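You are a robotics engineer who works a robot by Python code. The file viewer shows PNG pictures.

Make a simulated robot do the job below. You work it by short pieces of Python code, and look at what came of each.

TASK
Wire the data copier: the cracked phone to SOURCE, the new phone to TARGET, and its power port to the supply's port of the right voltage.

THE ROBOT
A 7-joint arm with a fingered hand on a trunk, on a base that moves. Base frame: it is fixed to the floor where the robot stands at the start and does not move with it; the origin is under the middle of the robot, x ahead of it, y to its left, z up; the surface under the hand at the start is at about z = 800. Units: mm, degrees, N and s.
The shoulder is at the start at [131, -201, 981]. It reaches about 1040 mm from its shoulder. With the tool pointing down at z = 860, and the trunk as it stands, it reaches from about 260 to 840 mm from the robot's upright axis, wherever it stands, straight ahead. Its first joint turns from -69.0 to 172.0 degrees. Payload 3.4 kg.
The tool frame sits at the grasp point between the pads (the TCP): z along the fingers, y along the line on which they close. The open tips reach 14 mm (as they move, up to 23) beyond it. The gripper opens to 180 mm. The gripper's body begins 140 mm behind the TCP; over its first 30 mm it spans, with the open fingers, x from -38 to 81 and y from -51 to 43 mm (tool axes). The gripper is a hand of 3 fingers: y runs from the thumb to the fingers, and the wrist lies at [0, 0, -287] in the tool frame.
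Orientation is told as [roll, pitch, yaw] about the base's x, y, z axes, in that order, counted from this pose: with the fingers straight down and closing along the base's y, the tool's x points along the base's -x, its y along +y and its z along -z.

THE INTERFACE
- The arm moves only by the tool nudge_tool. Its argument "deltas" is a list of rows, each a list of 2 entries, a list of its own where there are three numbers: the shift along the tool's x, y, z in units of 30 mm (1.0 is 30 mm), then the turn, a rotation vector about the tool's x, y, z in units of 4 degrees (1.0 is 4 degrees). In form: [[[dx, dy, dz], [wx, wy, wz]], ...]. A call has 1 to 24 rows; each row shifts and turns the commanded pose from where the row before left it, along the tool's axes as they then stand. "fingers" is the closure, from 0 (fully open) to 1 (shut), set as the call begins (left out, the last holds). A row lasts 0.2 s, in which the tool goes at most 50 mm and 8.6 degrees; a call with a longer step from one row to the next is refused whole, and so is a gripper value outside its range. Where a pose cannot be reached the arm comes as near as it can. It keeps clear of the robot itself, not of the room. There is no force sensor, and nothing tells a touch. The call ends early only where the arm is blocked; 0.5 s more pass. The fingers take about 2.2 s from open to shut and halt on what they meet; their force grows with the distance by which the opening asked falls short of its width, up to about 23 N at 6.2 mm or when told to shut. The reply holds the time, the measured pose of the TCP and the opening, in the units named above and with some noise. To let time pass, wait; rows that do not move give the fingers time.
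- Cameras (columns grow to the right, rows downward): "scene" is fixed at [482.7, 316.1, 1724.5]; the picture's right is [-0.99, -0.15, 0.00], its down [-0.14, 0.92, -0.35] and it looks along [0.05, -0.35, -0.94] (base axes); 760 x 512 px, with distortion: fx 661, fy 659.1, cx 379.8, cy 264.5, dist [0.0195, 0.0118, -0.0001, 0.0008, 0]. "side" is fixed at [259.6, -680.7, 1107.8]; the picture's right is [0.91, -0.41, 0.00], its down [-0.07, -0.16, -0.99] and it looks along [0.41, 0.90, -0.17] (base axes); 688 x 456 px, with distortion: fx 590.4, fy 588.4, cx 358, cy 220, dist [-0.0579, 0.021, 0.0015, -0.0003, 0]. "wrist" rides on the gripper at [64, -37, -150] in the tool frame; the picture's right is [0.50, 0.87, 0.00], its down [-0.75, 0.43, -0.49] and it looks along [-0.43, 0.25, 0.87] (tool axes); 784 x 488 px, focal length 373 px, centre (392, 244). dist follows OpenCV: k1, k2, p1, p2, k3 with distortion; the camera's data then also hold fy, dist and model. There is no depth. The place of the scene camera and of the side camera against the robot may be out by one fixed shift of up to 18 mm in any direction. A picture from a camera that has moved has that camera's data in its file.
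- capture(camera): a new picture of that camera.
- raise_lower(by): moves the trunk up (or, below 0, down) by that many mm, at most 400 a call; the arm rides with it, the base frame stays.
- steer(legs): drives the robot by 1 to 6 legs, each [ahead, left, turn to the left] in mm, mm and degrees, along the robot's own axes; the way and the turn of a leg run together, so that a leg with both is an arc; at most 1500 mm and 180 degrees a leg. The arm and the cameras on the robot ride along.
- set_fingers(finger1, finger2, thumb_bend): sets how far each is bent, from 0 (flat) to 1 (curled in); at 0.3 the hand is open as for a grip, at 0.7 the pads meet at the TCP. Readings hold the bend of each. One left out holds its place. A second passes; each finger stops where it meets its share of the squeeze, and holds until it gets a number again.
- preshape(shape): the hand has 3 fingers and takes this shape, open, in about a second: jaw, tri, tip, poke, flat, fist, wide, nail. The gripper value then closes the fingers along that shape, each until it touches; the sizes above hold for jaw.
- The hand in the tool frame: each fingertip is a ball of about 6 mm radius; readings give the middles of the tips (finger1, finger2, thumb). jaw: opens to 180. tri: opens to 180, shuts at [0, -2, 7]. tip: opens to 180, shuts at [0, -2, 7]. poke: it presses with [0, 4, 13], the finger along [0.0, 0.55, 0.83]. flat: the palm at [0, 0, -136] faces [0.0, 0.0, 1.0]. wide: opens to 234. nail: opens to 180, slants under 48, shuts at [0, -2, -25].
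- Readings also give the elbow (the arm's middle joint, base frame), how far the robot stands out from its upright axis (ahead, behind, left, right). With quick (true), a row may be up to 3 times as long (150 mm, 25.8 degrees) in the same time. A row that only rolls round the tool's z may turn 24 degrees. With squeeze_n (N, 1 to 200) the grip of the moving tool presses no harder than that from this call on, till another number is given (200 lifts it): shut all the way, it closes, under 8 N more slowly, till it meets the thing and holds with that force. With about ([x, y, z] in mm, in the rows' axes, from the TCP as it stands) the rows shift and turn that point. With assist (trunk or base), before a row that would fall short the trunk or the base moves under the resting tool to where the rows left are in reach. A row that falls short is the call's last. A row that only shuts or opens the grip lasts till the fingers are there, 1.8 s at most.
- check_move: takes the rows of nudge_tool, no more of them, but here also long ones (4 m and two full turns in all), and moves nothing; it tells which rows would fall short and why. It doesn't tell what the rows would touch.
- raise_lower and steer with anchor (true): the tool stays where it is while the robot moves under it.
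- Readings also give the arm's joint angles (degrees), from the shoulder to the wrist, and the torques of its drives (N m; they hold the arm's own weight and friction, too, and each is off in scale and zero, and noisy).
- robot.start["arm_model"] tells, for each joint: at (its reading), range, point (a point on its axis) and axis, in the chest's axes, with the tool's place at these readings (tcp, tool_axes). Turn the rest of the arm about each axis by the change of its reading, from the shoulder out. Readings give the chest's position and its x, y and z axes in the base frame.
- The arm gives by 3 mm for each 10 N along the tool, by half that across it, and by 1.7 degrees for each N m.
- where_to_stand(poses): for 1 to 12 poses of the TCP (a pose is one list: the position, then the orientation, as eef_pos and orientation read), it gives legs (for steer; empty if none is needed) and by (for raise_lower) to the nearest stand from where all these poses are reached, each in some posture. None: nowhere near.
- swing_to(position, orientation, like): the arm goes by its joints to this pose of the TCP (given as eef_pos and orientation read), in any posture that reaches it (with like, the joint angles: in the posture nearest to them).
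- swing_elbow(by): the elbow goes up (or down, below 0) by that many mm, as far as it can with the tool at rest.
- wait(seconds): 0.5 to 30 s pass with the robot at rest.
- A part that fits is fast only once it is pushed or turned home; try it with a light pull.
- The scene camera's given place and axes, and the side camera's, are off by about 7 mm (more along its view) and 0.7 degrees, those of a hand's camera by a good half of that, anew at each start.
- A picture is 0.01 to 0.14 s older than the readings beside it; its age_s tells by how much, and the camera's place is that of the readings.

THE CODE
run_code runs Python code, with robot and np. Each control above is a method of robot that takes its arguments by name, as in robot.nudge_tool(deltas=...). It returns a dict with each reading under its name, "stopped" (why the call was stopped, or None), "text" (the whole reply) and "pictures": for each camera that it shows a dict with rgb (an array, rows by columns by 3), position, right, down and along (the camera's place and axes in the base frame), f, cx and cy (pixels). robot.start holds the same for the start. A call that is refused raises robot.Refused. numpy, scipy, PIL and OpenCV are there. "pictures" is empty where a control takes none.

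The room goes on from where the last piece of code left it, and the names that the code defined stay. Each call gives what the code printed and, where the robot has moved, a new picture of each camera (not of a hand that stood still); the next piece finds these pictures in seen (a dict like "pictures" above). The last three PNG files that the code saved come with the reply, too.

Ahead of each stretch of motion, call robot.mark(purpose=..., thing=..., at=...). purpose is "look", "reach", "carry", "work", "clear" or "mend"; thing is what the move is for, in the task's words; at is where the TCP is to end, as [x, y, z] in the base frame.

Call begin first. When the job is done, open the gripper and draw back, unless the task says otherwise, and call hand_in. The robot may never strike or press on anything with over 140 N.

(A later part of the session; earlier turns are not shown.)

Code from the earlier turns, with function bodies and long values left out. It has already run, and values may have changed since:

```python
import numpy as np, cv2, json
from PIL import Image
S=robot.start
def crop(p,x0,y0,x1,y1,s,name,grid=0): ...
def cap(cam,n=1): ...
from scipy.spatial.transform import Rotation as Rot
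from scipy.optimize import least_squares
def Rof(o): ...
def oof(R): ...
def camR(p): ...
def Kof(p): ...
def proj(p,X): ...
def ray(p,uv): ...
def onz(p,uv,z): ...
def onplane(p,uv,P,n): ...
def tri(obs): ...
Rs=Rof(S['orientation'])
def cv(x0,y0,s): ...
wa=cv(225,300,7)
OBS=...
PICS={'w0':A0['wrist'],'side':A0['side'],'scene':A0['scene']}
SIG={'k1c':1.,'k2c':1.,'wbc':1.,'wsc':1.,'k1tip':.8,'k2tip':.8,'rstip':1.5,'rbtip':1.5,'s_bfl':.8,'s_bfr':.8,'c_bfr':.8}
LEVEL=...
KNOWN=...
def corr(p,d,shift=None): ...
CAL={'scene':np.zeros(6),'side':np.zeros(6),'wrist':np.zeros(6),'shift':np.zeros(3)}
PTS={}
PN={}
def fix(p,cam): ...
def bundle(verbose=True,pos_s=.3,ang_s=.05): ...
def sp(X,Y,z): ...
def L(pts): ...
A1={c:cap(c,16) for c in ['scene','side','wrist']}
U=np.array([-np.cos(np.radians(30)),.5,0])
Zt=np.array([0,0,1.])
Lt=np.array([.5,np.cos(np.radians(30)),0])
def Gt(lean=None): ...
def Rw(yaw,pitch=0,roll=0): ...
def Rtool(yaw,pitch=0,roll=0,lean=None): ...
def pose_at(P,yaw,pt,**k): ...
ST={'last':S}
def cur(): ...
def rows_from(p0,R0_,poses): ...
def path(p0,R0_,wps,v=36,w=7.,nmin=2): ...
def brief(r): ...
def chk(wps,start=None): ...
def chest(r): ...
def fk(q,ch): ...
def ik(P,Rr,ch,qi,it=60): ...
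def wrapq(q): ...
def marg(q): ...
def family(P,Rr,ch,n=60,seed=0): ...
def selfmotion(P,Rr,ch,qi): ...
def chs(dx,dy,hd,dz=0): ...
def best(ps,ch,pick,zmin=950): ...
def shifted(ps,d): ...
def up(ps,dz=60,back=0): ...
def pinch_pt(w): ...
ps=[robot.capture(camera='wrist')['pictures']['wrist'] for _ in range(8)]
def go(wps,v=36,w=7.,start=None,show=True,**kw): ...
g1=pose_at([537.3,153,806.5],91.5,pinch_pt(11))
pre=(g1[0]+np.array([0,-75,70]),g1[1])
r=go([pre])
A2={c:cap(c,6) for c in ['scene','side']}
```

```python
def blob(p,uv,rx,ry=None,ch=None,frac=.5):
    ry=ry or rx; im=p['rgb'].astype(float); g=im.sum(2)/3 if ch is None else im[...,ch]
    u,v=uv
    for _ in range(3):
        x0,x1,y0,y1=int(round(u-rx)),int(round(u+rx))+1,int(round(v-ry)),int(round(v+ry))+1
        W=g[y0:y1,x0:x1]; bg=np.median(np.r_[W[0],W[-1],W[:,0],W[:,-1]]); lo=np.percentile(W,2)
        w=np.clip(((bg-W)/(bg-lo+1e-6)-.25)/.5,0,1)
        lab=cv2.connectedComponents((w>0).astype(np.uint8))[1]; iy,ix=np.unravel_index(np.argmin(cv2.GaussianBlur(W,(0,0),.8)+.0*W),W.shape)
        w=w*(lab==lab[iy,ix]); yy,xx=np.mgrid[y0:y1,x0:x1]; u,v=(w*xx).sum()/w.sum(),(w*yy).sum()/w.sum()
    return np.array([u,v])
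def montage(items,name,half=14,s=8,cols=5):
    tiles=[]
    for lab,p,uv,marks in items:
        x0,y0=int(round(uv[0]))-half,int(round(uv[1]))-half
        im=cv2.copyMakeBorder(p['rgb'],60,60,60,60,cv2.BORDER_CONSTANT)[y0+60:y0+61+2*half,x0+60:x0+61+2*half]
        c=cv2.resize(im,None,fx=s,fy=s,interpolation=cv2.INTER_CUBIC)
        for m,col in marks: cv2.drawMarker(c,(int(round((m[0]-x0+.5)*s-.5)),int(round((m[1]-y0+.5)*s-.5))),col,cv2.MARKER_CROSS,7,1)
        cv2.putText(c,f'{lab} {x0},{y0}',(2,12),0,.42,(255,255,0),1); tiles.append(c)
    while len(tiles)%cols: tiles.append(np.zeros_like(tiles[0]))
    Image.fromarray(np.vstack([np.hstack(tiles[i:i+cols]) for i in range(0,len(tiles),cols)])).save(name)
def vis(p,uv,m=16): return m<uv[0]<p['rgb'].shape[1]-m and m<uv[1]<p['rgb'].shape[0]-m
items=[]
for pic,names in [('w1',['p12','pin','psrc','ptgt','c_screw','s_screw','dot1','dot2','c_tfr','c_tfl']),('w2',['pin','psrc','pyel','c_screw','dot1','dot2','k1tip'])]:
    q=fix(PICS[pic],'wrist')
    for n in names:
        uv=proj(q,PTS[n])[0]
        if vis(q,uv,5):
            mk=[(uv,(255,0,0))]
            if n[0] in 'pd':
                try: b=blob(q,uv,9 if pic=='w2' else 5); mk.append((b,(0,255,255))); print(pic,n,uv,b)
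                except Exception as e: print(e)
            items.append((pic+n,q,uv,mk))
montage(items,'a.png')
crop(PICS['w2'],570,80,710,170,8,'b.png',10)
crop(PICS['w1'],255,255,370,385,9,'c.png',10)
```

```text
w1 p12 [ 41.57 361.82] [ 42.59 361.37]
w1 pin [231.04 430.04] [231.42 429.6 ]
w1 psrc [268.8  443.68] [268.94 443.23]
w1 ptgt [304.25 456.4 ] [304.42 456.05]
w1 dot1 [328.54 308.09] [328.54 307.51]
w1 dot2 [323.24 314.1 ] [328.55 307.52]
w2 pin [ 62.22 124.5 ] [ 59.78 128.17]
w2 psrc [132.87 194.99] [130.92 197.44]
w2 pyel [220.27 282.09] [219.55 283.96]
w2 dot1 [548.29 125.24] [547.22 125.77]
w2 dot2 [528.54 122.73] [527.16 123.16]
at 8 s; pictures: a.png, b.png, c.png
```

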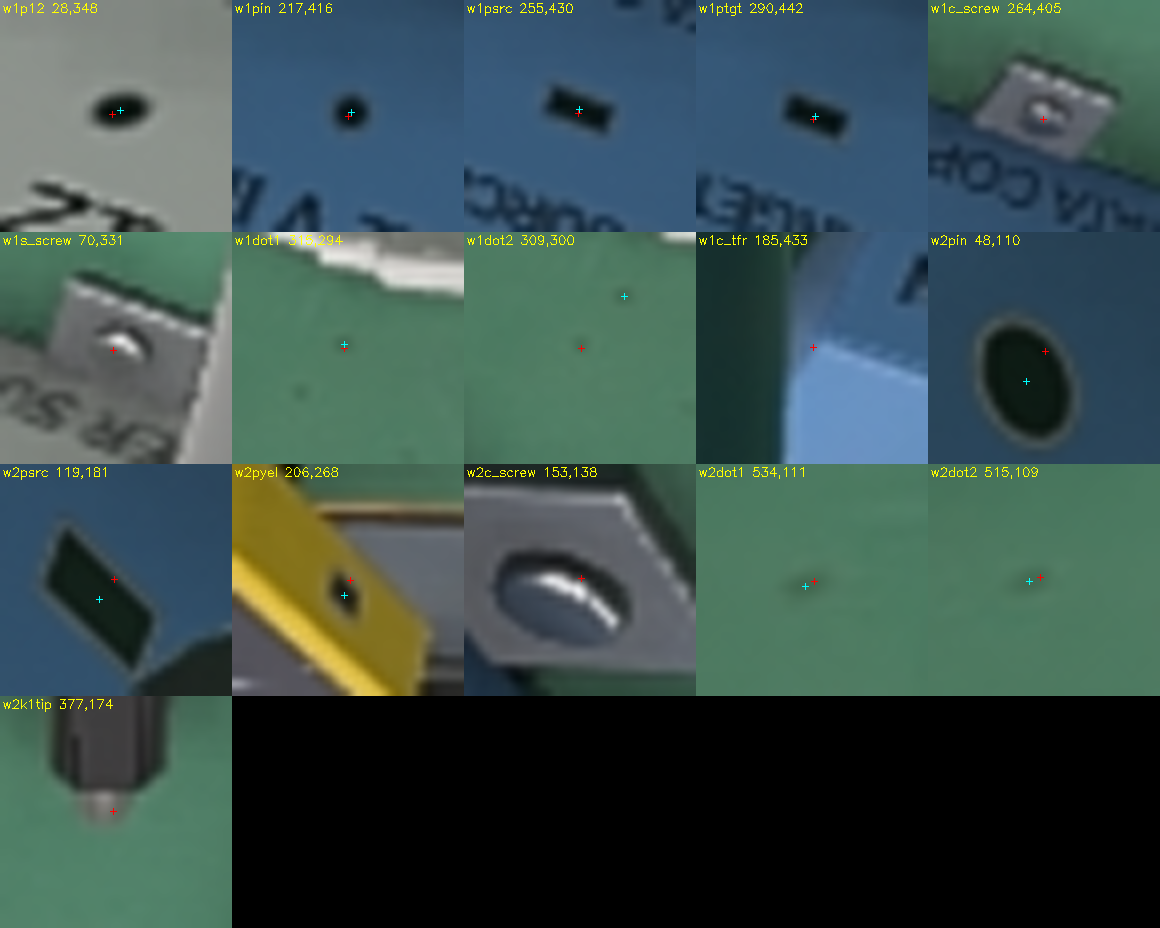

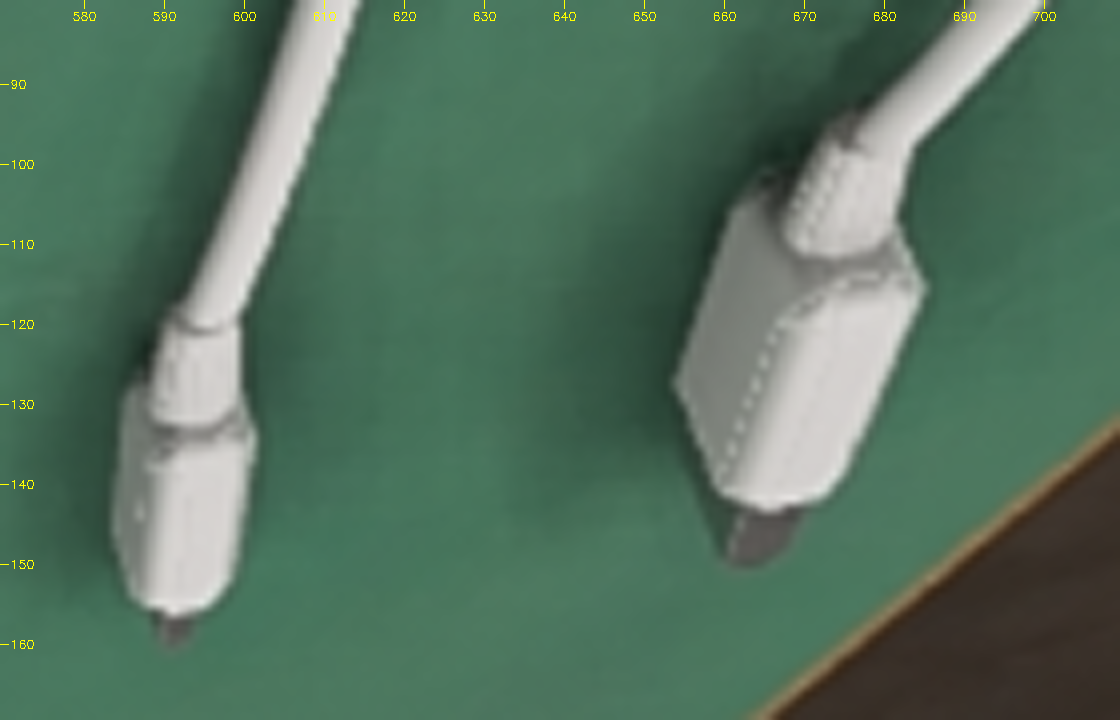

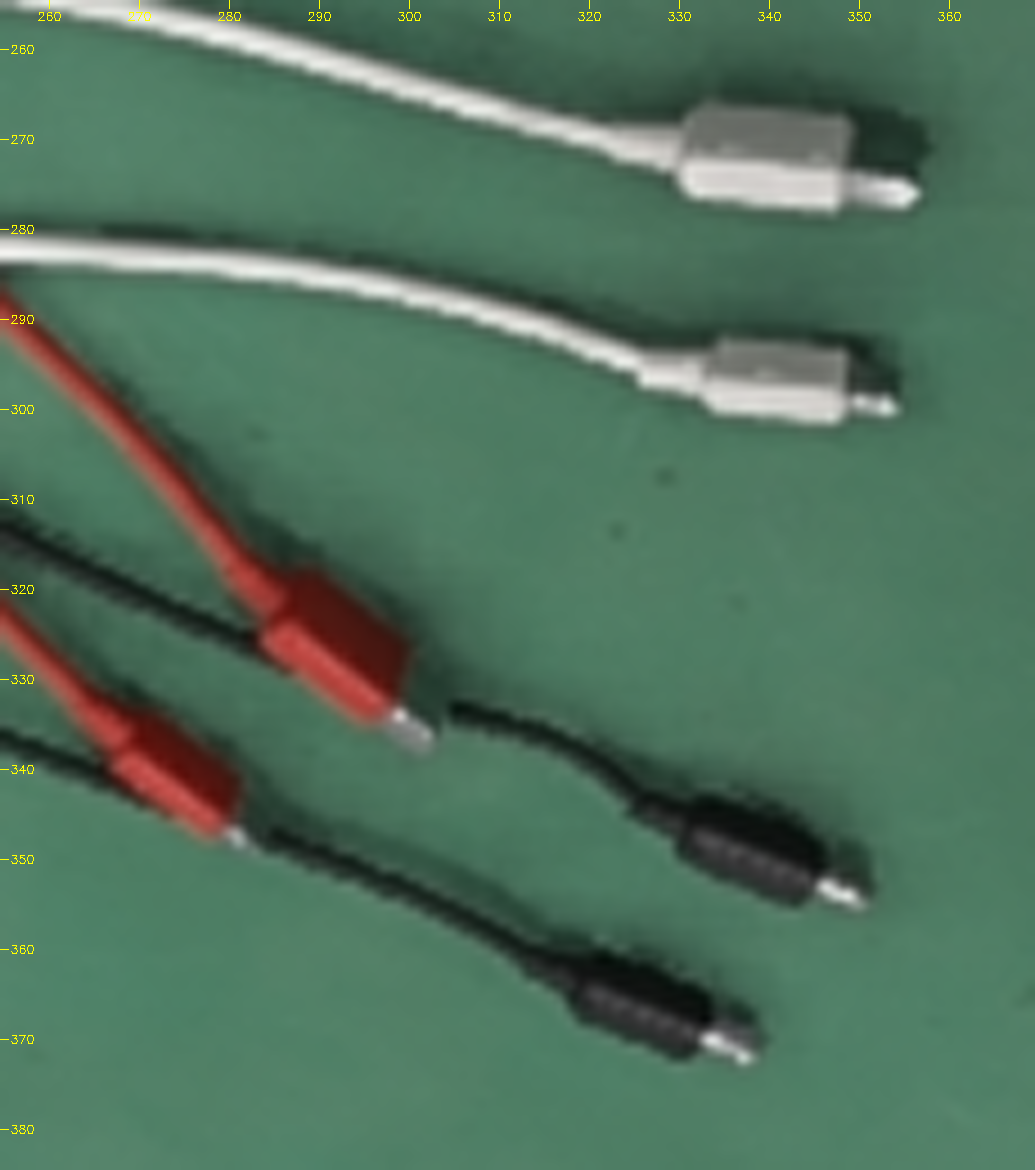

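```python
PICS['w0']['rgb']=A1['wrist']['rgb']; PICS['side']['rgb']=A1['side']['rgb']; PICS['scene']['rgb']=A1['scene']['rgb']
for n in ['p12','p5','pin','psrc','ptgt','pyel']:
    for c in ['w0','side']:
        b=blob(PICS[c],OBS[n][c],3 if n=='pyel' else 5); print(n,c,b-OBS[n][c]); OBS[n][c]=tuple(b); SIG[n]=.2
for n,c,uv in [('p12','w1',(42.59,361.37)),('pin','w1',(231.42,429.6)),('psrc','w1',(268.94,443.23)),('ptgt','w1',(304.42,456.05)),('dot1','w1',(328.54,307.51)),('dot2','w1',(323.1,313.6)),
   ('pin','w2',(59.78,128.17)),('psrc','w2',(130.92,197.44)),('pyel','w2',(219.55,283.96)),('dot1','w2',(547.22,125.77)),('dot2','w2',(527.16,123.16)),('c_screw','w2',(164.7,154.6)),('c_screw','w1',(277.9,418.9))]:
    OBS[n][c]=uv
SIG['c_screw']=SIG['s_screw']=.6
def tipsw(r): return np.array(r['eef_pos'])+np.array(r['fingertips'])@Rof(r['orientation']).T
C=bundle(pos_s=.5,ang_s=.08)
print(PN)
```

```text
p12 w0 [0.13 0.03]
p12 side [-0.06  0.13]
p5 w0 [0.09 0.15]
p5 side [-0.08  0.07]
pin w0 [0.17 0.13]
pin side [-0.05  0.13]
psrc w0 [0.12 0.14]
psrc side [0.05 0.14]
ptgt w0 [0.17 0.25]
ptgt side [0.1  0.08]
pyel w0 [0.04 0.2 ]
pyel side [0.   0.14]
cost 29.79821473935853 268 {'scene': array([-3.52,  0.48,  2.87,  0.17,  0.26, -0.79]), 'side': array([-1.65,  1.41, -4.43, -0.01, -0.46, -0.03]), 'wrist': array([ 1.44, -0.2 ,  1.15, -0.07, -0.26,  0.07]), 'shift': array([  4.13,  -1.88, -10.34])} wrist sd [0.71 0.78 0.93 0.09 0.09 0.1 ]
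s_tfr [ 680.94 -216.92  875.99] [1.05 1.13 0.99] {'w0': [-0.0, -0.0], 'side': [0.1, -0.3], 'scene': [0.2, 0.1]}
s_tfl [ 687.3  -109.06  876.23] [1.01 1.09 0.98] {'w0': [-0.5, -0.1], 'side': [-0.5, 0.1], 'scene': [-0.4, 0.1]}
s_tbr [ 808.6  -223.71  876.03] [1.34 1.31 1.03] {'w0': [0.0, -0.1], 'side': [-0.1, -0.2], 'scene': [-0.0, -0.1]}
s_tbl [ 814.91 -116.32  876.36] [1.28 1.27 1.03] {'w0': [0.2, -0.0], 'side': [0.3, 0.3], 'scene': [0.1, 0.1]}
p12 [ 681.48 -189.57  839.18] [1.09 1.13 1.03] {'w0': [-0.0, 0.0], 'side': [-0.0, 0.0], 'w1': [-0.0, -0.0]}
p5 [ 684.53 -135.7   839.32] [1.06 1.1  1.03] {'w0': [0.0, -0.0], 'side': [0.0, 0.0]}
s_screw [ 671.01 -162.3   804.63] [1.15 1.2  1.16] {'w0': [0.1, 0.1], 'side': [-0.1, 0.1], 'scene': [-0.0, -0.2]}
s_bfr [ 683.24 -216.38  799.67] [1.53 1.45 1.09] {'w0': [-0.0, 0.5], 'side': [-0.2, 0.7]}
s_bfl [ 687.29 -110.01  799.66] [1.3  1.33 1.08] {'w0': [-0.1, -0.6], 'side': [-0.1, -0.1], 'scene': [-0.4, 0.2]}
c_tfr [697.23  42.78 876.07] [1.   1.11 1.05] {'w0': [-0.5, 0.1], 'side': [0.1, -0.4], 'scene': [0.4, 0.5]}
c_tfl [706.74 230.33 876.11] [1.13 1.28 1.08] {'w0': [0.4, 0.0], 'side': [-0.7, 0.4], 'scene': [-0.6, -0.6]}
c_bfr [697.15  43.46 799.75] [1.3  1.4  1.09] {'w0': [-0.2, -0.8], 'side': [-0.1, 0.7], 'scene': [-0.5, 0.5]}
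c_tbr [824.3   35.63 876.1 ] [1.26 1.29 1.09] {'side': [0.1, -0.2], 'scene': [0.1, 0.1]}
c_tbl [835.51 223.09 876.32] [1.36 1.4  1.12] {'side': [0.2, 0.4], 'scene': [0.1, 0.1]}
pin [697.08  75.33 839.37] [1.01 1.04 1.05] {'w0': [0.1, 0.1], 'side': [0.0, 0.0], 'w1': [-0.0, 0.0], 'w2': [0.0, -0.0]}
psrc [700.93 137.32 839.29] [1.04 1.1  1.06] {'w0': [-0.1, -0.0], 'side': [0.0, -0.0], 'w1': [0.0, -0.0], 'w2': [-0.0, 0.1]}
ptgt [704.67 199.4  839.3 ] [1.12 1.15 1.09] {'w0': [-0.1, -0.0], 'side': [-0.0, -0.1], 'w1': [0.0, -0.0]}
c_screw [688.89 137.9  804.66] [1.07 1.2  1.15] {'w0': [0.2, 0.6], 'side': [0.2, 0.2], 'scene': [-0.1, -0.2], 'w2': [0.3, -0.3], 'w1': [0.1, 0.3]}
pyel [711.15 303.32 839.18] [1.33 1.86 1.31] {'w0': [0.0, -0.0], 'side': [-0.0, -0.1], 'w2': [-0.0, -0.0]}
k1tip [537.43 175.4  805.48] [1.16 1.31 1.81] {'w0': [-0.2, 0.2], 'scene': [0.3, 0.2]}
k2tip [496.69 175.53 805.34] [1.11 1.29 1.79] {'w0': [-0.2, 0.2], 'scene': [0.2, 0.1]}
rstip [532.2   85.52 808.76] [1.78 1.91 2.97] {'w0': [0.1, -0.1], 'scene': [-0.1, -0.1]}
rbtip [494.45 100.33 811.97] [1.69 1.9  2.89] {'w0': [0.2, -0.2], 'scene': [-0.3, -0.2]}
dot1 [439.52 111.65 799.61] [0.71 0.76 1.05] {'w0': [-0.0, -0.1], 'scene': [0.1, 0.0], 'w1': [-0.1, 0.1], 'w2': [-0.0, 0.0]}
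dot2 [452.77 109.8  799.51] [0.71 0.77 1.05] {'w0': [0.1, -0.1], 'scene': [-0.1, -0.2], 'w1': [0.0, 0.1], 'w2': [0.0, 0.1]}
padA [ 362.29 -344.    802.9 ] [1.02 1.14 1.72] {'w0': [0.0, 0.0], 'scene': [0.1, -0.1]}
padB [ 367.28 -254.63  803.02] [0.92 0.93 1.68] {'w0': [0.0, -0.2], 'scene': [-0.4, 0.2]}
padC [ 426.33 -257.95  802.91] [0.95 0.97 1.67] {'w0': [0.1, -0.0], 'scene': [-0.0, -0.1]}
padD [ 421.06 -347.31  802.9 ] [1.06 1.18 1.71] {'w0': [-0.1, 0.1], 'scene': [0.2, 0.0]}
dot3 [ 526.58 -181.33  799.58] [0.9  0.96 1.08] {'w0': [0.1, 0.1], 'scene': [0.0, -0.2]}
k1c [537.06 154.32 805.87] [1.19 1.47 1.65] {'w0': [-0.4, 0.0], 'scene': [0.2, 0.3], 'side': [-0.0, -0.2]}
k2c [496.51 154.56 806.55] [1.14 1.45 1.64] {'w0': [-0.6, 0.0], 'scene': [0.3, 0.3], 'side': [-0.1, -0.3]}
wbc [374.08  98.11 808.82] [0.99 1.34 1.56] {'w0': [-0.1, -0.1], 'scene': [0.4, 0.2], 'side': [0.4, -0.1]}
wsc [409.57 116.48 807.53] [1.04 1.38 1.59] {'w0': [-0.2, -0.0], 'scene': [0.5, 0.3], 'side': [0.4, -0.2]}
side [-1.26  1.9 ]
side [0.63 0.88]
side [1.47 0.6 ]
scene [-2.64 -3.49]
scene [ 1.83 -0.3 ]
scene [1.23 0.87]
w0 [0.5  0.76]
{'w0': array([-0.06, -0.  ,  0.02,  0.01, -0.  , -0.03]), 'w1': array([-0.01,  0.24, -0.08, -0.04, -0.01, -0.03]), 'w2': array([ 0.12, -0.24,  0.08,  0.03, -0.  ,  0.07])}
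at 8 s; pictures: none, as the robot has not moved
```

```python
ZT=799.6; YAW=-3.4
# plug frame: origin = middle of the body's front face; x forward, y left (wide), z up (thin)
MOD={'barrel':dict(L=23.,W=10.5,H=11.5,sl=9.5,sw=5.5,sh=5.5,round=True,c=2.),
     'A':dict(L=22.,W=16.,H=8.,sl=11.5,sw=12.,sh=4.5,round=False,c=1.5),
     'C':dict(L=20.,W=12.,H=6.5,sl=7.,sw=8.3,sh=2.5,round=False,c=1.5)}
def section(W,H,c,n=4):
    out=[]
    for k,(sy,sz) in enumerate([(1,1),(-1,1),(-1,-1),(1,-1)]):
        for a in np.linspace(k*90,k*90+90,n): out.append([sy*(W/2-c)+c*np.cos(np.radians(a)),sz*(H/2-c)+c*np.sin(np.radians(a))])
    return np.array(out)
def parts(m):
    b=section(m['W'],m['H'],m['c']); s=section(m['sw'],m['sh'],m['sh']/2 if (m['round'] or m['sh']<3) else .3,5)
    ring=lambda x,s:np.c_[np.full(len(s),x),s]
    rl=section(6.,6.,3.,5); r2=section(5.,5.,2.5,5)
    return [(ring(-m['L'],b),ring(0,b)),(ring(0,s),ring(m['sl'],s)),(ring(-m['L']-9,r2),ring(-m['L'],rl))]
def overlay(p,plugs,cen=None,half=30,s=10,pts=(),rot=False,plain=False):
    if cen is None: P,R,m=plugs[0]; cen=proj(p,P-R[:,0]*6)[0]
    hx,hy=(half,half) if np.isscalar(half) else half
    x0,y0=int(round(cen[0]))-hx,int(round(cen[1]))-hy
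    im=cv2.copyMakeBorder(p['rgb'],200,200,200,200,cv2.BORDER_CONSTANT)[y0+200:y0+201+2*hy,x0+200:x0+201+2*hx]
    im=(255*(im/255.)**GAM).astype(np.uint8)
    c=cv2.resize(im,None,fx=s,fy=s,interpolation=cv2.INTER_CUBIC)
    tp=lambda X:np.round(((proj(p,X)-[x0,y0]+.5)*s-.5)*16).astype(np.int32)
    if not plain:
        for P,R,m in plugs:
            for (a,b),col in zip(parts(m),[(255,255,0),(0,255,255),(255,0,255)]):
                A_,B_=tp(P+a@R.T),tp(P+b@R.T)
                cv2.polylines(c,[cv2.convexHull(np.r_[A_,B_])],True,col,1,cv2.LINE_AA,4)
        for X in pts: cv2.drawMarker(c,tuple(int(a) for a in tp(X)[0]//16),(255,0,0),cv2.MARKER_CROSS,11,1)
    cv2.putText(c,f'{x0},{y0} x{s}',(2,12),0,.42,(255,255,0),1)
    return c
GAM=.75
def save(tiles,name,cols=None):
    h=max(t.shape[0] for t in tiles); w=max(t.shape[1] for t in tiles); cols=cols or len(tiles)
    tiles=[cv2.copyMakeBorder(t,0,h-t.shape[0],0,w-t.shape[1],cv2.BORDER_CONSTANT) for t in tiles]
    while len(tiles)%cols: tiles.append(np.zeros_like(tiles[0]))
    Image.fromarray(np.vstack([np.hstack(tiles[i:i+cols]) for i in range(0,len(tiles),cols)])).save(name)
K1=(np.array([537.3,165.8,805.4]),Rw(90.),MOD['barrel'])
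save([overlay(C[c],[K1],half=h,s=s) for c,h,s in [('w2',26,10),('w1',20,13),('w0',20,13),('scene',18,14),('side',13,19)]],'a.png',3)
```

```text
at 8 s; pictures: a.png
```

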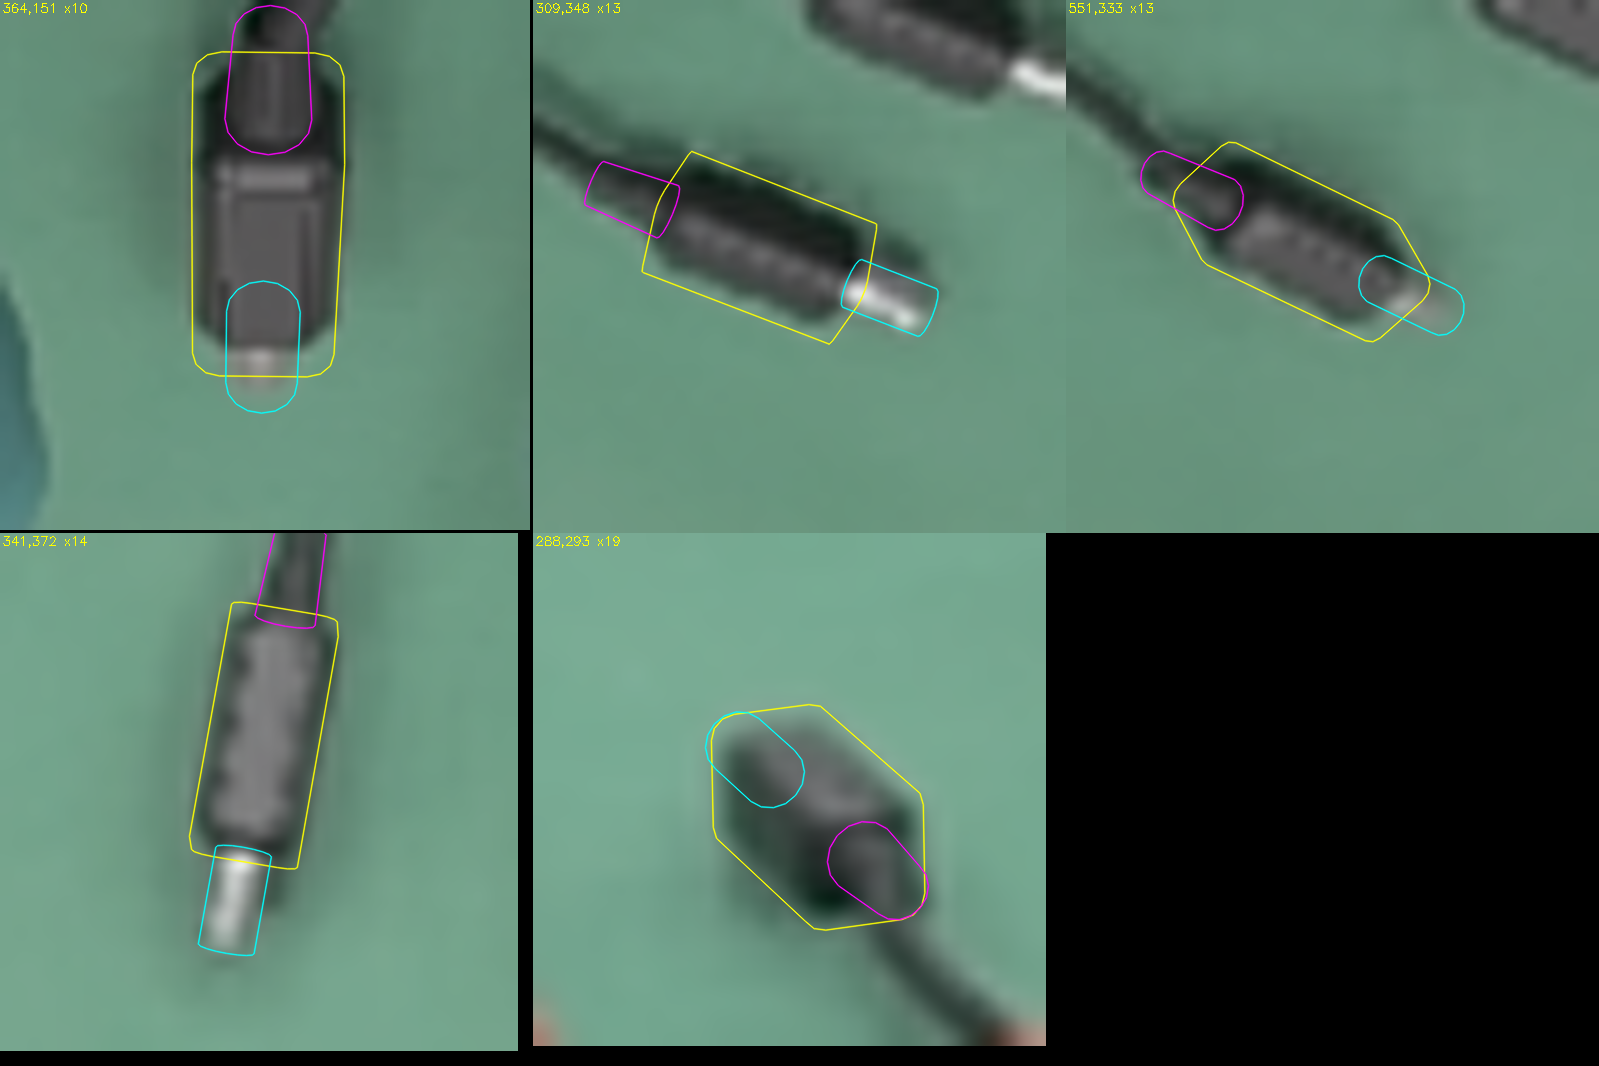

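```python
MOD['barrel'].update(L=22.,W=10.5,H=10.5,sl=9.5)
def parts(m):
    c=m['c']; ring=lambda x,s:np.c_[np.full(len(s),x),s]
    def end(x,sg):
        return np.vstack([ring(x-sg*c*(1-np.cos(a)),section(m['W']-2*c*(1-np.sin(a)),m['H']-2*c*(1-np.sin(a)),max(c*np.sin(a),.01))) for a in np.radians([0,45,90])])
    s=section(m['sw'],m['sh'],m['sh']/2 if (m['round'] or m['sh']<3) else .3,5)
    rl=section(6.,6.,3.,5); r2=section(5.,5.,2.5,5)
    return [(end(-m['L'],-1),end(0,1)),(ring(0,s),ring(m['sl'],s)),(ring(-m['L']-9,r2),ring(-m['L'],rl))]
g1=pose_at([537.2,153.3,806.6],90.,pinch_pt(10.5))
r=go([(g1[0]+[0,-20,30],g1[1]),(g1[0]+[0,0,10],g1[1])],v=30)
PICS['w3']=cap('wrist',4); print(tipsw(r))
K1=(np.array([537.3,165.2,804.9]),Rw(90.),MOD['barrel'])
q=fix(PICS['w3'],'wrist')
save([overlay(q,[K1],half=(60,45),s=8,pts=tipsw(r)[[0,2]])],'a.png')
```

```text
rows 6 err [ 1.1  -0.31  0.54] [0.3  0.22 0.08]
{'stopped': None, 'clock': 9.8, 'eef_pos': [538.3, 154.3, 826.6], 'orientation': [19.7, -29.9, 54.7], 'bend': [0.64, 0.22, 0.64], 'fingertips': [[17.1, 10.0, 6.8], [-93.9, 54.1, 2.6], [0.0, -19.8, 7.4]], 'joint angles': [117.7, 46.1, -91.9, 70.0, -54.9, 79.3, 51.7], 'joint torques': [23.92, -0.44, 9.33, -0.96, 0.86, -0.15, -0.02], 'elbow': [218.4, -170.8, 1008.2]}
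[[521.05 150.2  815.45]
 [538.51 244.25 887.1 ]
 [555.41 150.52 814.77]]
at 10 s; pictures: scene, wrist, side, a.png
```

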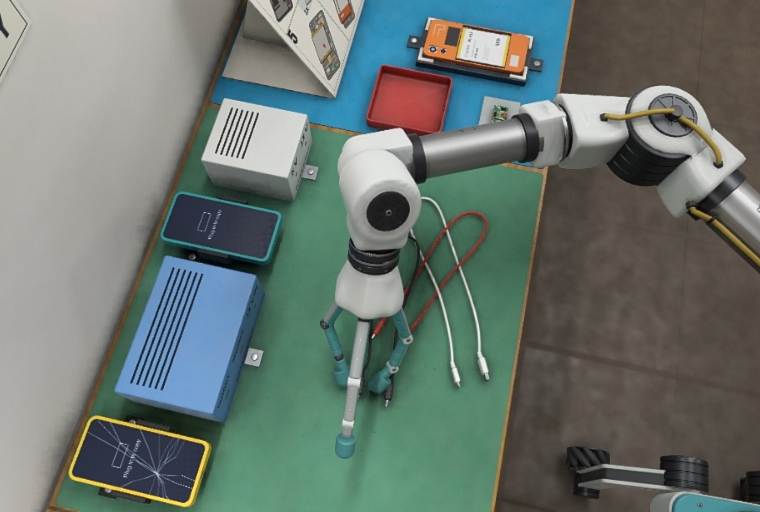

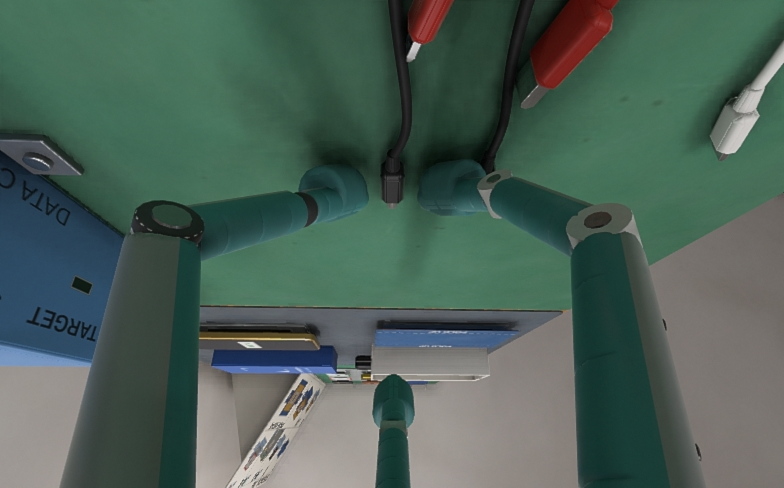

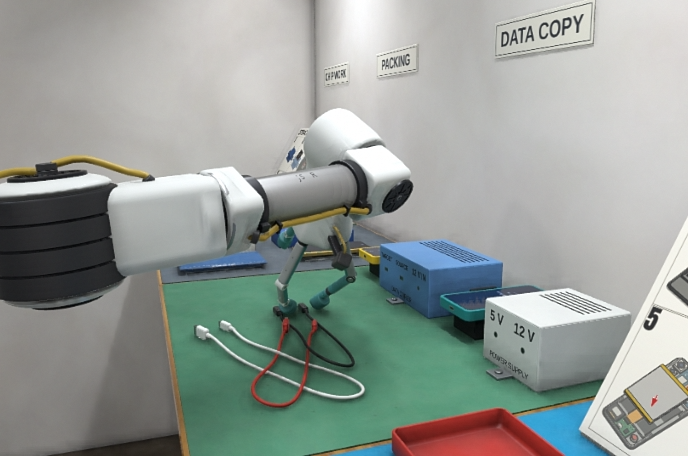

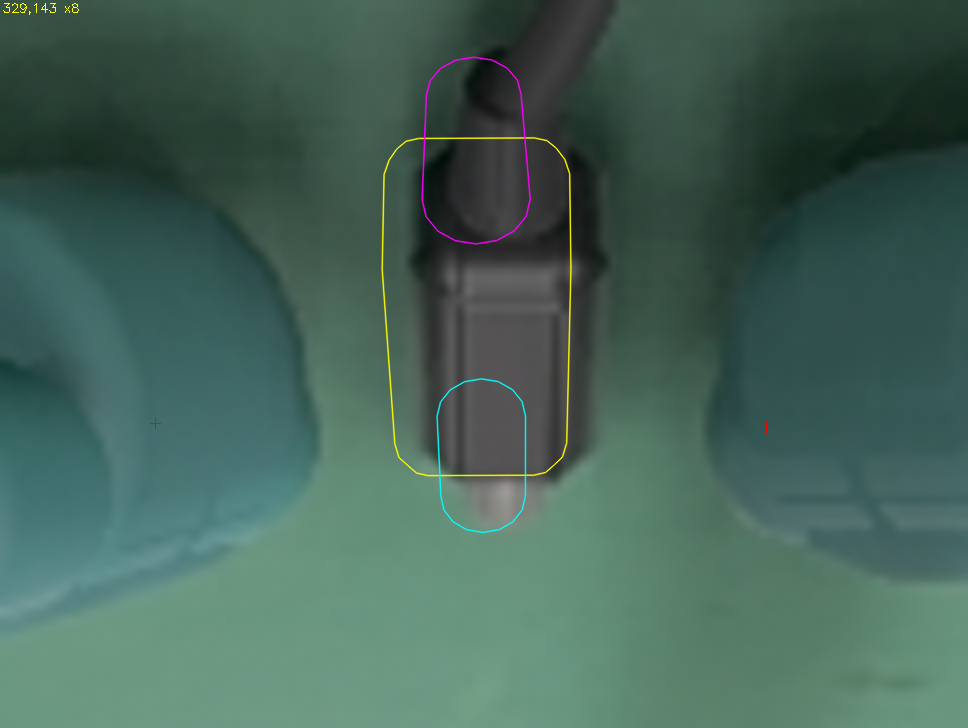

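```python
p=PICS['w3']; P,R=cur(); M=camR(p)
print('cam in tool',R.T@(p['position']-P),M@R)
print('w0',Rs.T@(PICS['w0']['position']-S['eef_pos']),camR(PICS['w0'])@Rs)
print('cmd',ST['cmd'][0],'eef',P,'from cam',p['position']-R@np.array([64,-37,-150]))
print('fk',fk(np.array(ST['last']['joint angles']),chest(ST['last']))[0])
print(ST['last']['text'])
crop(PICS['w3'],0,110,140,350,5,'a.png',20)
crop(PICS['w3'],360,355,430,435,8,'b.png',10)
```

```text
cam in tool [  65.02  -34.87 -150.58] [[ 0.5   0.87  0.  ]
 [-0.75  0.44 -0.49]
 [-0.43  0.24  0.87]]
w0 [  63.77  -37.75 -150.83] [[ 0.5   0.87 -0.  ]
 [-0.75  0.43 -0.49]
 [-0.43  0.25  0.87]]
cmd [537.2  154.61 826.06] eef [538.3 154.3 826.6] from cam [535.95 154.11 827.19]
fk [533.68 158.09 831.17]
clock: 9.8
eef_pos: [538.3, 154.3, 826.6]
orientation: [19.7, -29.9, 54.7]
grip_width: 19.0
shape: fingers
bend: [0.64, 0.22, 0.64]
fingertips: [[17.1, 10.0, 6.8], [-93.9, 54.1, 2.6], [0.0, -19.8, 7.4]]
joint angles: [117.7, 46.1, -91.9, 70.0, -54.9, 79.3, 51.7]
joint torques: [23.92, -0.44, 9.33, -0.96, 0.86, -0.15, -0.02]
elbow: [218.4, -170.8, 1008.2]
joints allow a turn about the tool's z of: [130.0, -220.0]
trunk travel left (down, up): [-94.0, 448.0]
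robot x, y, heading: [-202.0, 285.7, -0.1]
stands out: [810.0, 273.0, 260.0, 529.0]
chest position: [-82.0, 279.8, 987.9]
chest axes: [[0.925, 0.0017, -0.3798], [0.0001, 1.0, 0.0048], [0.3799, -0.0045, 0.925]]
at 10 s; pictures: a.png, b.png
```

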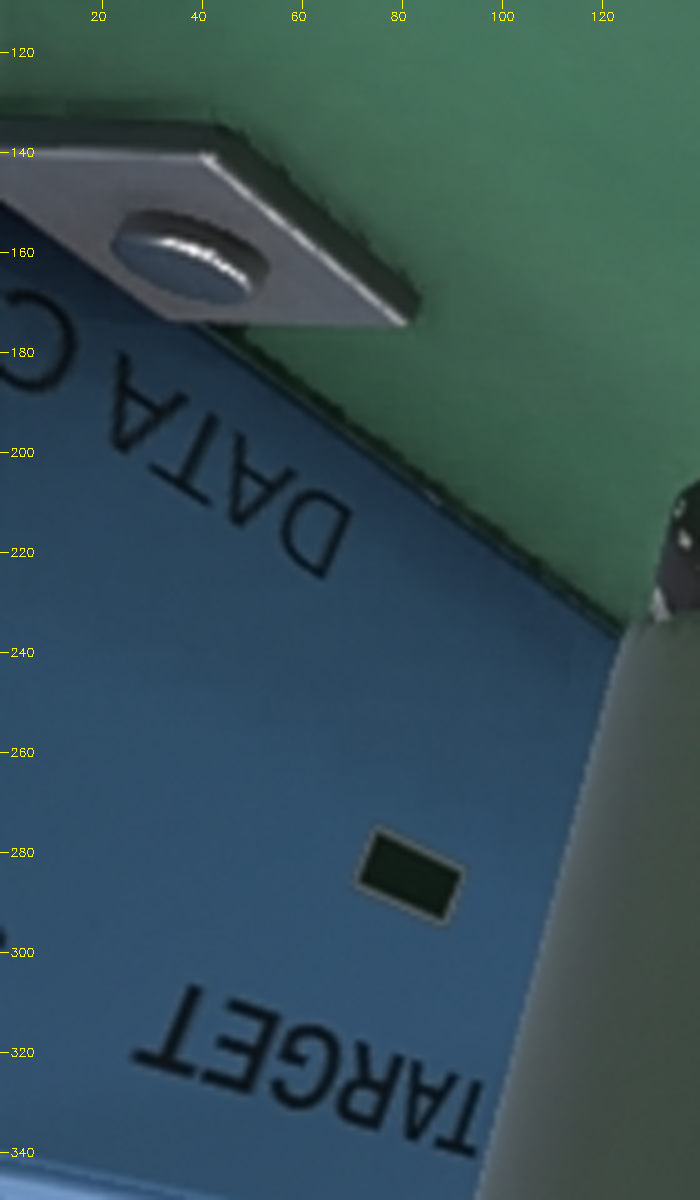

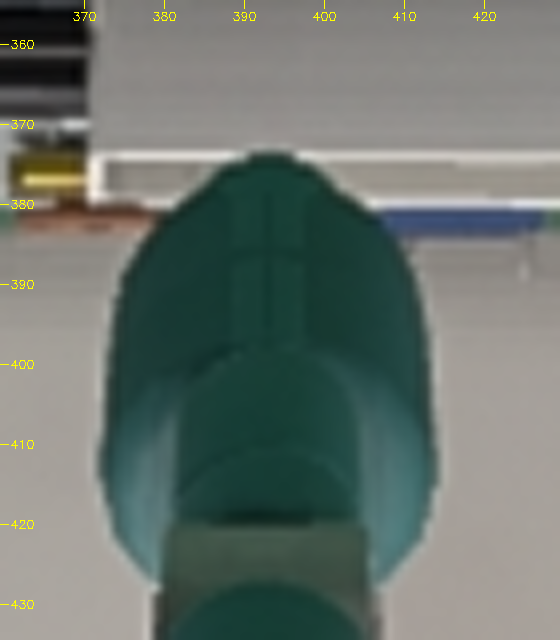

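```python
CAMT=np.array([64.,-37.,-150.]); 
_al=np.array([-.43,.25,.87]); _a=np.radians(29.5)
MT=np.array([Lt,U*np.cos(_a)-Zt*np.sin(_a),U*np.sin(_a)+Zt*np.cos(_a)])
print(camR(PICS['w0'])@Rs,MT)
def wpic(name,n=4,r=None):
    p=cap('wrist',n); r=r or ST['last']; P,R=np.array(r['eef_pos']),Rof(r['orientation'])
    Rc=camR(p).T@MT; Ra=Rot.from_matrix([R,Rc]).mean().as_matrix()
    Pa=(P+p['position']-Ra@CAMT)/2
    p['position']=Pa+Ra@CAMT; p['right'],p['down'],p['along']=MT@Ra.T
    p['tips']=np.array(r['fingertips']); p['cmd']=ST.get('cmd'); PICS[name]=p; return p
wpic('w3')
TOOLCAM=dict(position=CAMT,right=MT[0],down=MT[1],along=MT[2],f=372.7,cx=392.,cy=244.)
FING=[(np.array([8.55,-4.9,7.1]),(392.6,196.3),(.4,1.5)),(np.array([-93.9,54.1,2.6]),(393.,383.6),(.4,1.2)),(np.array([-83.6,48.4,6.8]),(392.5,363.),(.5,1.2))]
KNOWN=[k for k in KNOWN if k[0]!='w0']
from scipy.sparse import lil_matrix
PLANE={}   # name -> plane group
def bundle(verbose=False,pos_s=.55,ang_s=.09):
    names=[k for k in OBS if len(OBS[k])>=2]; wn=[k for k in PICS if k.startswith('w')]
    X0=np.array([PTS[k] if k in PTS else tri([(C[c],uv) for c,uv in OBS[k].items()])[0] for k in names])
    x0=np.r_[CAL['scene'],CAL['side'],CAL['wrist'],CAL['shift'],np.concatenate([PN.get(k,np.zeros(6)) for k in wn]),X0.ravel()]
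    idx={k:i for i,k in enumerate(names)}; o=21+6*len(wn)
    per={c:[(idx[k],OBS[k][c],SIG.get(k,.35)) for k in names if c in OBS[k]] for c in PICS}
    per={c:(np.array([a[0] for a in l]),np.array([a[1] for a in l]),np.array([a[2] for a in l])[:,None]) for c,l in per.items() if l}
    groups={}
    for k,g in PLANE.items():
        if k in idx: groups.setdefault(g,[]).append(idx[k])
    def cams(x):
        C_={'scene':corr(PICS['scene'],x[0:6],x[18:21]),'side':corr(PICS['side'],x[6:12],x[18:21])}
        for i,k in enumerate(wn): C_[k]=corr(corr(PICS[k],x[21+6*i:27+6*i]),x[12:18])
        return C_
    nrm=Rw(YAW)[:,0]
    def f(x):
        C_=cams(x); X=x[o:].reshape(-1,3); r=[]
        for c,(i,uv,s) in per.items(): r.append(((proj(C_[c],X[i])-uv)/s).ravel())
        for c,P,uv,s in KNOWN: r.append((proj(C_[c],P)[0]-uv)/s)
        tc=corr(TOOLCAM,x[12:18])
        for P,uv,s in FING: r.append((proj(tc,P)[0]-uv)/s)
        for g in LEVEL:
            z=X[[idx[k] for k in g if k in idx],2]; r.append((z-z.mean())/.2)
        for g,i in groups.items():
            if g=='mat': d=X[i,2]-X[idx['dot1'],2]; r.append(d/.1)
            else:
                Y=X[i]; A_=np.c_[np.ones(len(i)),Y[:,1]]; r.append((Y[:,0]-A_@np.linalg.lstsq(A_,Y[:,0],rcond=None)[0])/.12)
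        r+= [x[0:6]/[5,5,8,.5,.5,.5],x[6:12]/[5,5,8,.5,.5,.5],x[12:18]/[2.5,2.5,4,.3,.3,.3],x[18:21]/10,(x[21:o].reshape(-1,6)/([pos_s]*3+[ang_s]*3)).ravel()]
        return np.concatenate(r)
    s=least_squares(f,x0,loss='soft_l1',f_scale=2.,max_nfev=8)
    x=s.x; CAL.update(scene=x[0:6],side=x[6:12],wrist=x[12:18],shift=x[18:21]); C.update(cams(x)); X=x[o:].reshape(-1,3)
    for k in names: PTS[k]=X[idx[k]]
    cov=np.sqrt(np.diag(np.linalg.pinv(s.jac.T@s.jac)))
    print('cost',round(s.cost,1),len(s.fun),'wrist',CAL['wrist'],'sd',cov[12:18])
    for i,k in enumerate(wn): PN[k]=x[21+6*i:27+6*i]
    for k in names:
        res={c:np.round(proj(C[c],PTS[k])[0]-uv,1).tolist() for c,uv in OBS[k].items()}
        if (verbose and k[0]=='p' and k[:3]!='pad') or np.abs(list(res.values())).max()>1.0: print(k,PTS[k],res)
    print('table',PTS['dot1'][2])
def toolpose(q):
    tc=corr(TOOLCAM,CAL['wrist']); R=camR(q).T@camR(tc); return q['position']-R@tc['position'],R
def gray(p):
    if '_g' not in p or p['_gid']!=id(p['rgb']): p['_g']=np.log(p['rgb'].astype(np.float32).mean(2)+10); p['_gid']=id(p['rgb'])
    return p['_g']
def patch(p,X,e1,e2,h,n):
    t=np.linspace(-h,h,n); G=X+t[None,:,None]*e1+t[:,None,None]*e2; uv=proj(p,G.reshape(-1,3)).reshape(n,n,2).astype(np.float32)
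    H,W=p['rgb'].shape[:2]
    if uv.min()<1 or uv[...,0].max()>W-2 or uv[...,1].max()>H-2 or ((X-p['position'])@p['along'])<20: return None
    return cv2.remap(gray(p),uv[...,0],uv[...,1],cv2.INTER_CUBIC)
def axes_of(g): 
    return (np.array([1.,0,0]),np.array([0,1.,0])) if g=='mat' else (Rw(YAW)[:,1],np.array([0,0,1.]))
def res_of(p,X,e1,e2):
    J=np.array([proj(p,X+e)[0]-proj(p,X)[0] for e in (e1,e2)]); return 1/np.linalg.svd(J)[1][-1]
def track(name,new,h=6.,sr=5.,thr=.85):
    g=PLANE[name]; e1,e2=axes_of(g); X=PTS[name]; q=C[new]; st=.2
    refs=[c for c in OBS[name] if c!=new and c[0]=='w']
    if not refs: return
    ref=min(refs,key=lambda c:res_of(C[c],X,e1,e2))
    Xr=onplane(C[ref],OBS[name][ref],X,np.cross(e1,e2))
    a=patch(C[ref],Xr,e1,e2,h,int(2*h/st)+1); b=patch(q,X,e1,e2,h+sr,int(2*(h+sr)/st)+1)
    if a is None or b is None: return
    ra,rb=res_of(C[ref],X,e1,e2),res_of(q,X,e1,e2); m=max(ra,rb)
    a=cv2.GaussianBlur(a,(0,0),(.6*np.sqrt(m*m-ra*ra)+.15)/st); b=cv2.GaussianBlur(b,(0,0),(.6*np.sqrt(m*m-rb*rb)+.15)/st)
    cc=cv2.matchTemplate(b,a,cv2.TM_CCOEFF_NORMED); iy,ix=np.unravel_index(cc.argmax(),cc.shape)
    if cc.max()<thr or min(ix,iy)<1 or max(ix,iy)>cc.shape[0]-2: return
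    sub=lambda l,c,r:(l-r)/(2*(l-2*c+r))
    dx=(ix+sub(*cc[iy,ix-1:ix+2]))*st-sr; dy=(iy+sub(*cc[iy-1:iy+2,ix]))*st-sr
    return proj(q,X+dx*e1+dy*e2)[0],cc.max(),(dx,dy)
def addpt(name,pic,uv,g,sig=.3):
    ref={'mat':'dot1','cop':'psrc','sup':'p12'}[g]; e1,e2=axes_of(g)
    PTS[name]=onplane(C[pic],uv,PTS[ref],np.cross(e1,e2)); OBS[name]={pic:tuple(uv)}; PLANE[name]=g; SIG[name]=sig
def trackall(new,names=None,**k):
    if new not in C: C[new]=fix(PICS[new],'wrist')
    out=[]
    for n in names or list(PLANE):
        if new in OBS[n]: continue
        t=track(n,new,**k)
        if t: out.append((n,t))
    if len(out)>=3:
        res=np.array([t[0]-proj(C[new],PTS[n])[0] for n,t in out])
    for n,t in out: OBS[n][new]=tuple(t[0])
    print(new,[(n,round(float(t[1]),2),np.round(t[2],1).tolist()) for n,t in out])
PLANE.update(pin='cop',psrc='cop',ptgt='cop',p12='sup',p5='sup',dot1='mat',dot2='mat',dot3='mat')
C['w3']=fix(PICS['w3'],'wrist')
b2=cv(20,100,5); b3=cv(0,110,5); a2=cv(370,30,7)
for n,uv in dict(cV=b2(95,325),c12=b2(225,415),cCE=b2(440,590),cER=b2(490,175),cCO=b2(615,300),cDA=b2(715,440)).items(): addpt(n,'w2',uv,'cop')
for n,uv in dict(cET=b3(215,1050),cAR=b3(390,1105)).items(): addpt(n,'w3',uv,'cop')
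addpt('dot4','w2',a2(990,820),'mat',.5)
for n,uv in dict(sV=wa(435,378),s12=wa(548,415),s5=wa(812,535),s5V=wa(735,505),sPO=wa(815,330),sLY=wa(550,205)).items(): addpt(n,'w0',uv,'sup')
for w in ['w3','w2','w1','w0']: trackall(w)
OBS['c_screw']['w3']=b3(186,266)
bundle(True)
print(toolpose(C['w3'])[0],ST['cmd'][0],PN)
```

```text
[[ 0.5   0.87 -0.  ]
 [-0.75  0.43 -0.49]
 [-0.43  0.25  0.87]] [[ 0.5   0.87  0.  ]
 [-0.75  0.44 -0.49]
 [-0.43  0.25  0.87]]
w3 [('ptgt', 0.98, [-0.0, 0.5]), ('dot1', 0.98, [-1.8, 0.1]), ('dot2', 0.92, [-1.6, 0.1]), ('cDA', 0.9, [-0.1, 0.3])]
w2 []
w1 [('p5', 0.97, [-0.6, 0.2]), ('dot3', 0.96, [-0.7, 0.3]), ('cV', 0.96, [0.2, 0.2]), ('c12', 0.93, [0.0, -0.0]), ('cCE', 0.93, [0.2, -0.0]), ('cER', 0.9, [0.1, 0.2]), ('cDA', 0.92, [0.5, -0.0]), ('cET', 0.91, [0.5, -0.4]), ('cAR', 0.93, [0.2, -0.5]), ('s12', 0.96, [0.3, -0.3]), ('s5V', 0.93, [0.2, -0.5])]
w0 [('cV', 0.89, [-0.2, 0.7]), ('cER', 0.85, [0.0, 1.2]), ('cDA', 0.85, [-0.1, 1.0])]
cost 45.9 351 wrist [ 0.56 -0.25  1.37 -0.11 -0.24  0.05] sd [0.31 0.51 0.79 0.08 0.08 0.08]
p12 [ 681.54 -189.59  839.29] {'w0': [-0.0, 0.1], 'side': [-0.0, -0.0], 'w1': [-0.1, -0.0]}
p5 [ 684.41 -136.07  839.54] {'w0': [-0.1, 0.0], 'side': [0.1, 0.0], 'w1': [0.2, -0.0]}
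pin [697.24  75.35 839.42] {'w0': [0.1, 0.2], 'side': [0.1, 0.0], 'w1': [0.1, 0.1], 'w2': [0.0, -0.1]}
psrc [700.97 137.25 839.38] {'w0': [-0.1, 0.0], 'side': [0.0, -0.0], 'w1': [0.1, -0.0], 'w2': [-0.0, -0.0]}
ptgt [704.69 199.33 839.36] {'w0': [-0.1, 0.0], 'side': [-0.0, -0.1], 'w1': [0.1, -0.0], 'w3': [-0.0, -0.0]}
pyel [711.08 303.31 839.25] {'w0': [0.0, 0.0], 'side': [-0.1, -0.1], 'w2': [-0.0, -0.1]}
table 799.6587220624297
[537.3  154.76 825.97] [537.2  154.61 826.06] {'w0': array([ 0.29, -0.01,  0.03,  0.03,  0.02, -0.02]), 'w1': array([ 0.14,  0.21, -0.2 , -0.02, -0.  , -0.03]), 'w2': array([ 0.59, -0.19, -0.3 ,  0.05,  0.05,  0.08]), 'w3': array([-0.1 , -0.51,  0.9 ,  0.  ,  0.  , -0.02])}
at 10 s; pictures: none, as the robot has not moved
```

```python
def locate(name,n=4,names=None,full=False,**k):
    wpic(name,n); C[name]=fix(PICS[name],'wrist'); trackall(name,names,**k); return refine(name)
def refine(name,pos_s=.55,ang_s=.09):
    l=[(PTS[k],OBS[k][name],SIG.get(k,.35)) for k in OBS if name in OBS[k] and len(OBS[k])>=2]
    if l:
        X=np.array([a[0] for a in l]); uv=np.array([a[1] for a in l]); s=np.array([a[2] for a in l])[:,None]
        f=lambda d:np.r_[((proj(corr(corr(PICS[name],d),CAL['wrist']),X)-uv)/s).ravel(),d/([pos_s]*3+[ang_s]*3)]
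        so=least_squares(f,np.zeros(6),loss='soft_l1',f_scale=2.); PN[name]=so.x; C[name]=corr(corr(PICS[name],so.x),CAL['wrist'])
        print('cost',round(so.cost,1),'n',len(l))
    P,R=toolpose(C[name]); print(name,'tool',P,'minus cmd',P-ST['cmd'][0],np.degrees(Rot.from_matrix(R@ST['cmd'][1].T).as_rotvec())); return P,R
r=go([(g1[0]+[0,0,.2],g1[1])],v=6)
P,R=locate('w4')
print(P+np.array(r['fingertips'])@R.T)
save([overlay(C['w4'],[K1],half=(60,45),s=8,pts=(P+np.array(r['fingertips'])@R.T)[[0,2]]),overlay(fix(cap('side',4),'side'),[K1],half=(45,45),s=8,plain=True)],'a.png')
```

```text
rows 3 err [0.4  0.29 3.64] [ 0.39 -0.17  0.03]
{'stopped': None, 'clock': 10.9, 'eef_pos': [537.6, 154.9, 819.9], 'orientation': [19.4, -30.2, 54.8], 'bend': [0.64, 0.22, 0.64], 'fingertips': [[17.1, 10.0, 6.8], [-93.9, 54.1, 2.6], [-0.1, -19.2, 6.5]], 'joint angles': [116.9, 46.3, -91.8, 70.1, -55.1, 78.5, 51.2], 'joint torques': [20.27, -0.7, 6.87, -0.14, -0.14, 0.46, 0.03], 'elbow': [219.4, -174.8, 1003.6]}
w4 [('ptgt', 0.99, [0.7, 0.9]), ('dot1', 0.99, [-1.7, 0.8]), ('dot2', 0.92, [-1.5, 0.7]), ('cDA', 0.99, [0.4, 0.7]), ('cET', 0.99, [0.5, 1.0]), ('cAR', 0.99, [0.7, 1.0])]
cost 2.5 n 6
w4 tool [537.88 154.4  818.91] minus cmd [ 0.68 -0.21  2.65] [ 0.35 -0.17 -0.08]
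[[520.69 150.36 807.64]
 [537.92 244.29 879.49]
 [554.58 150.38 808.15]]
at 11 s; pictures: scene, wrist, side, a.png
```

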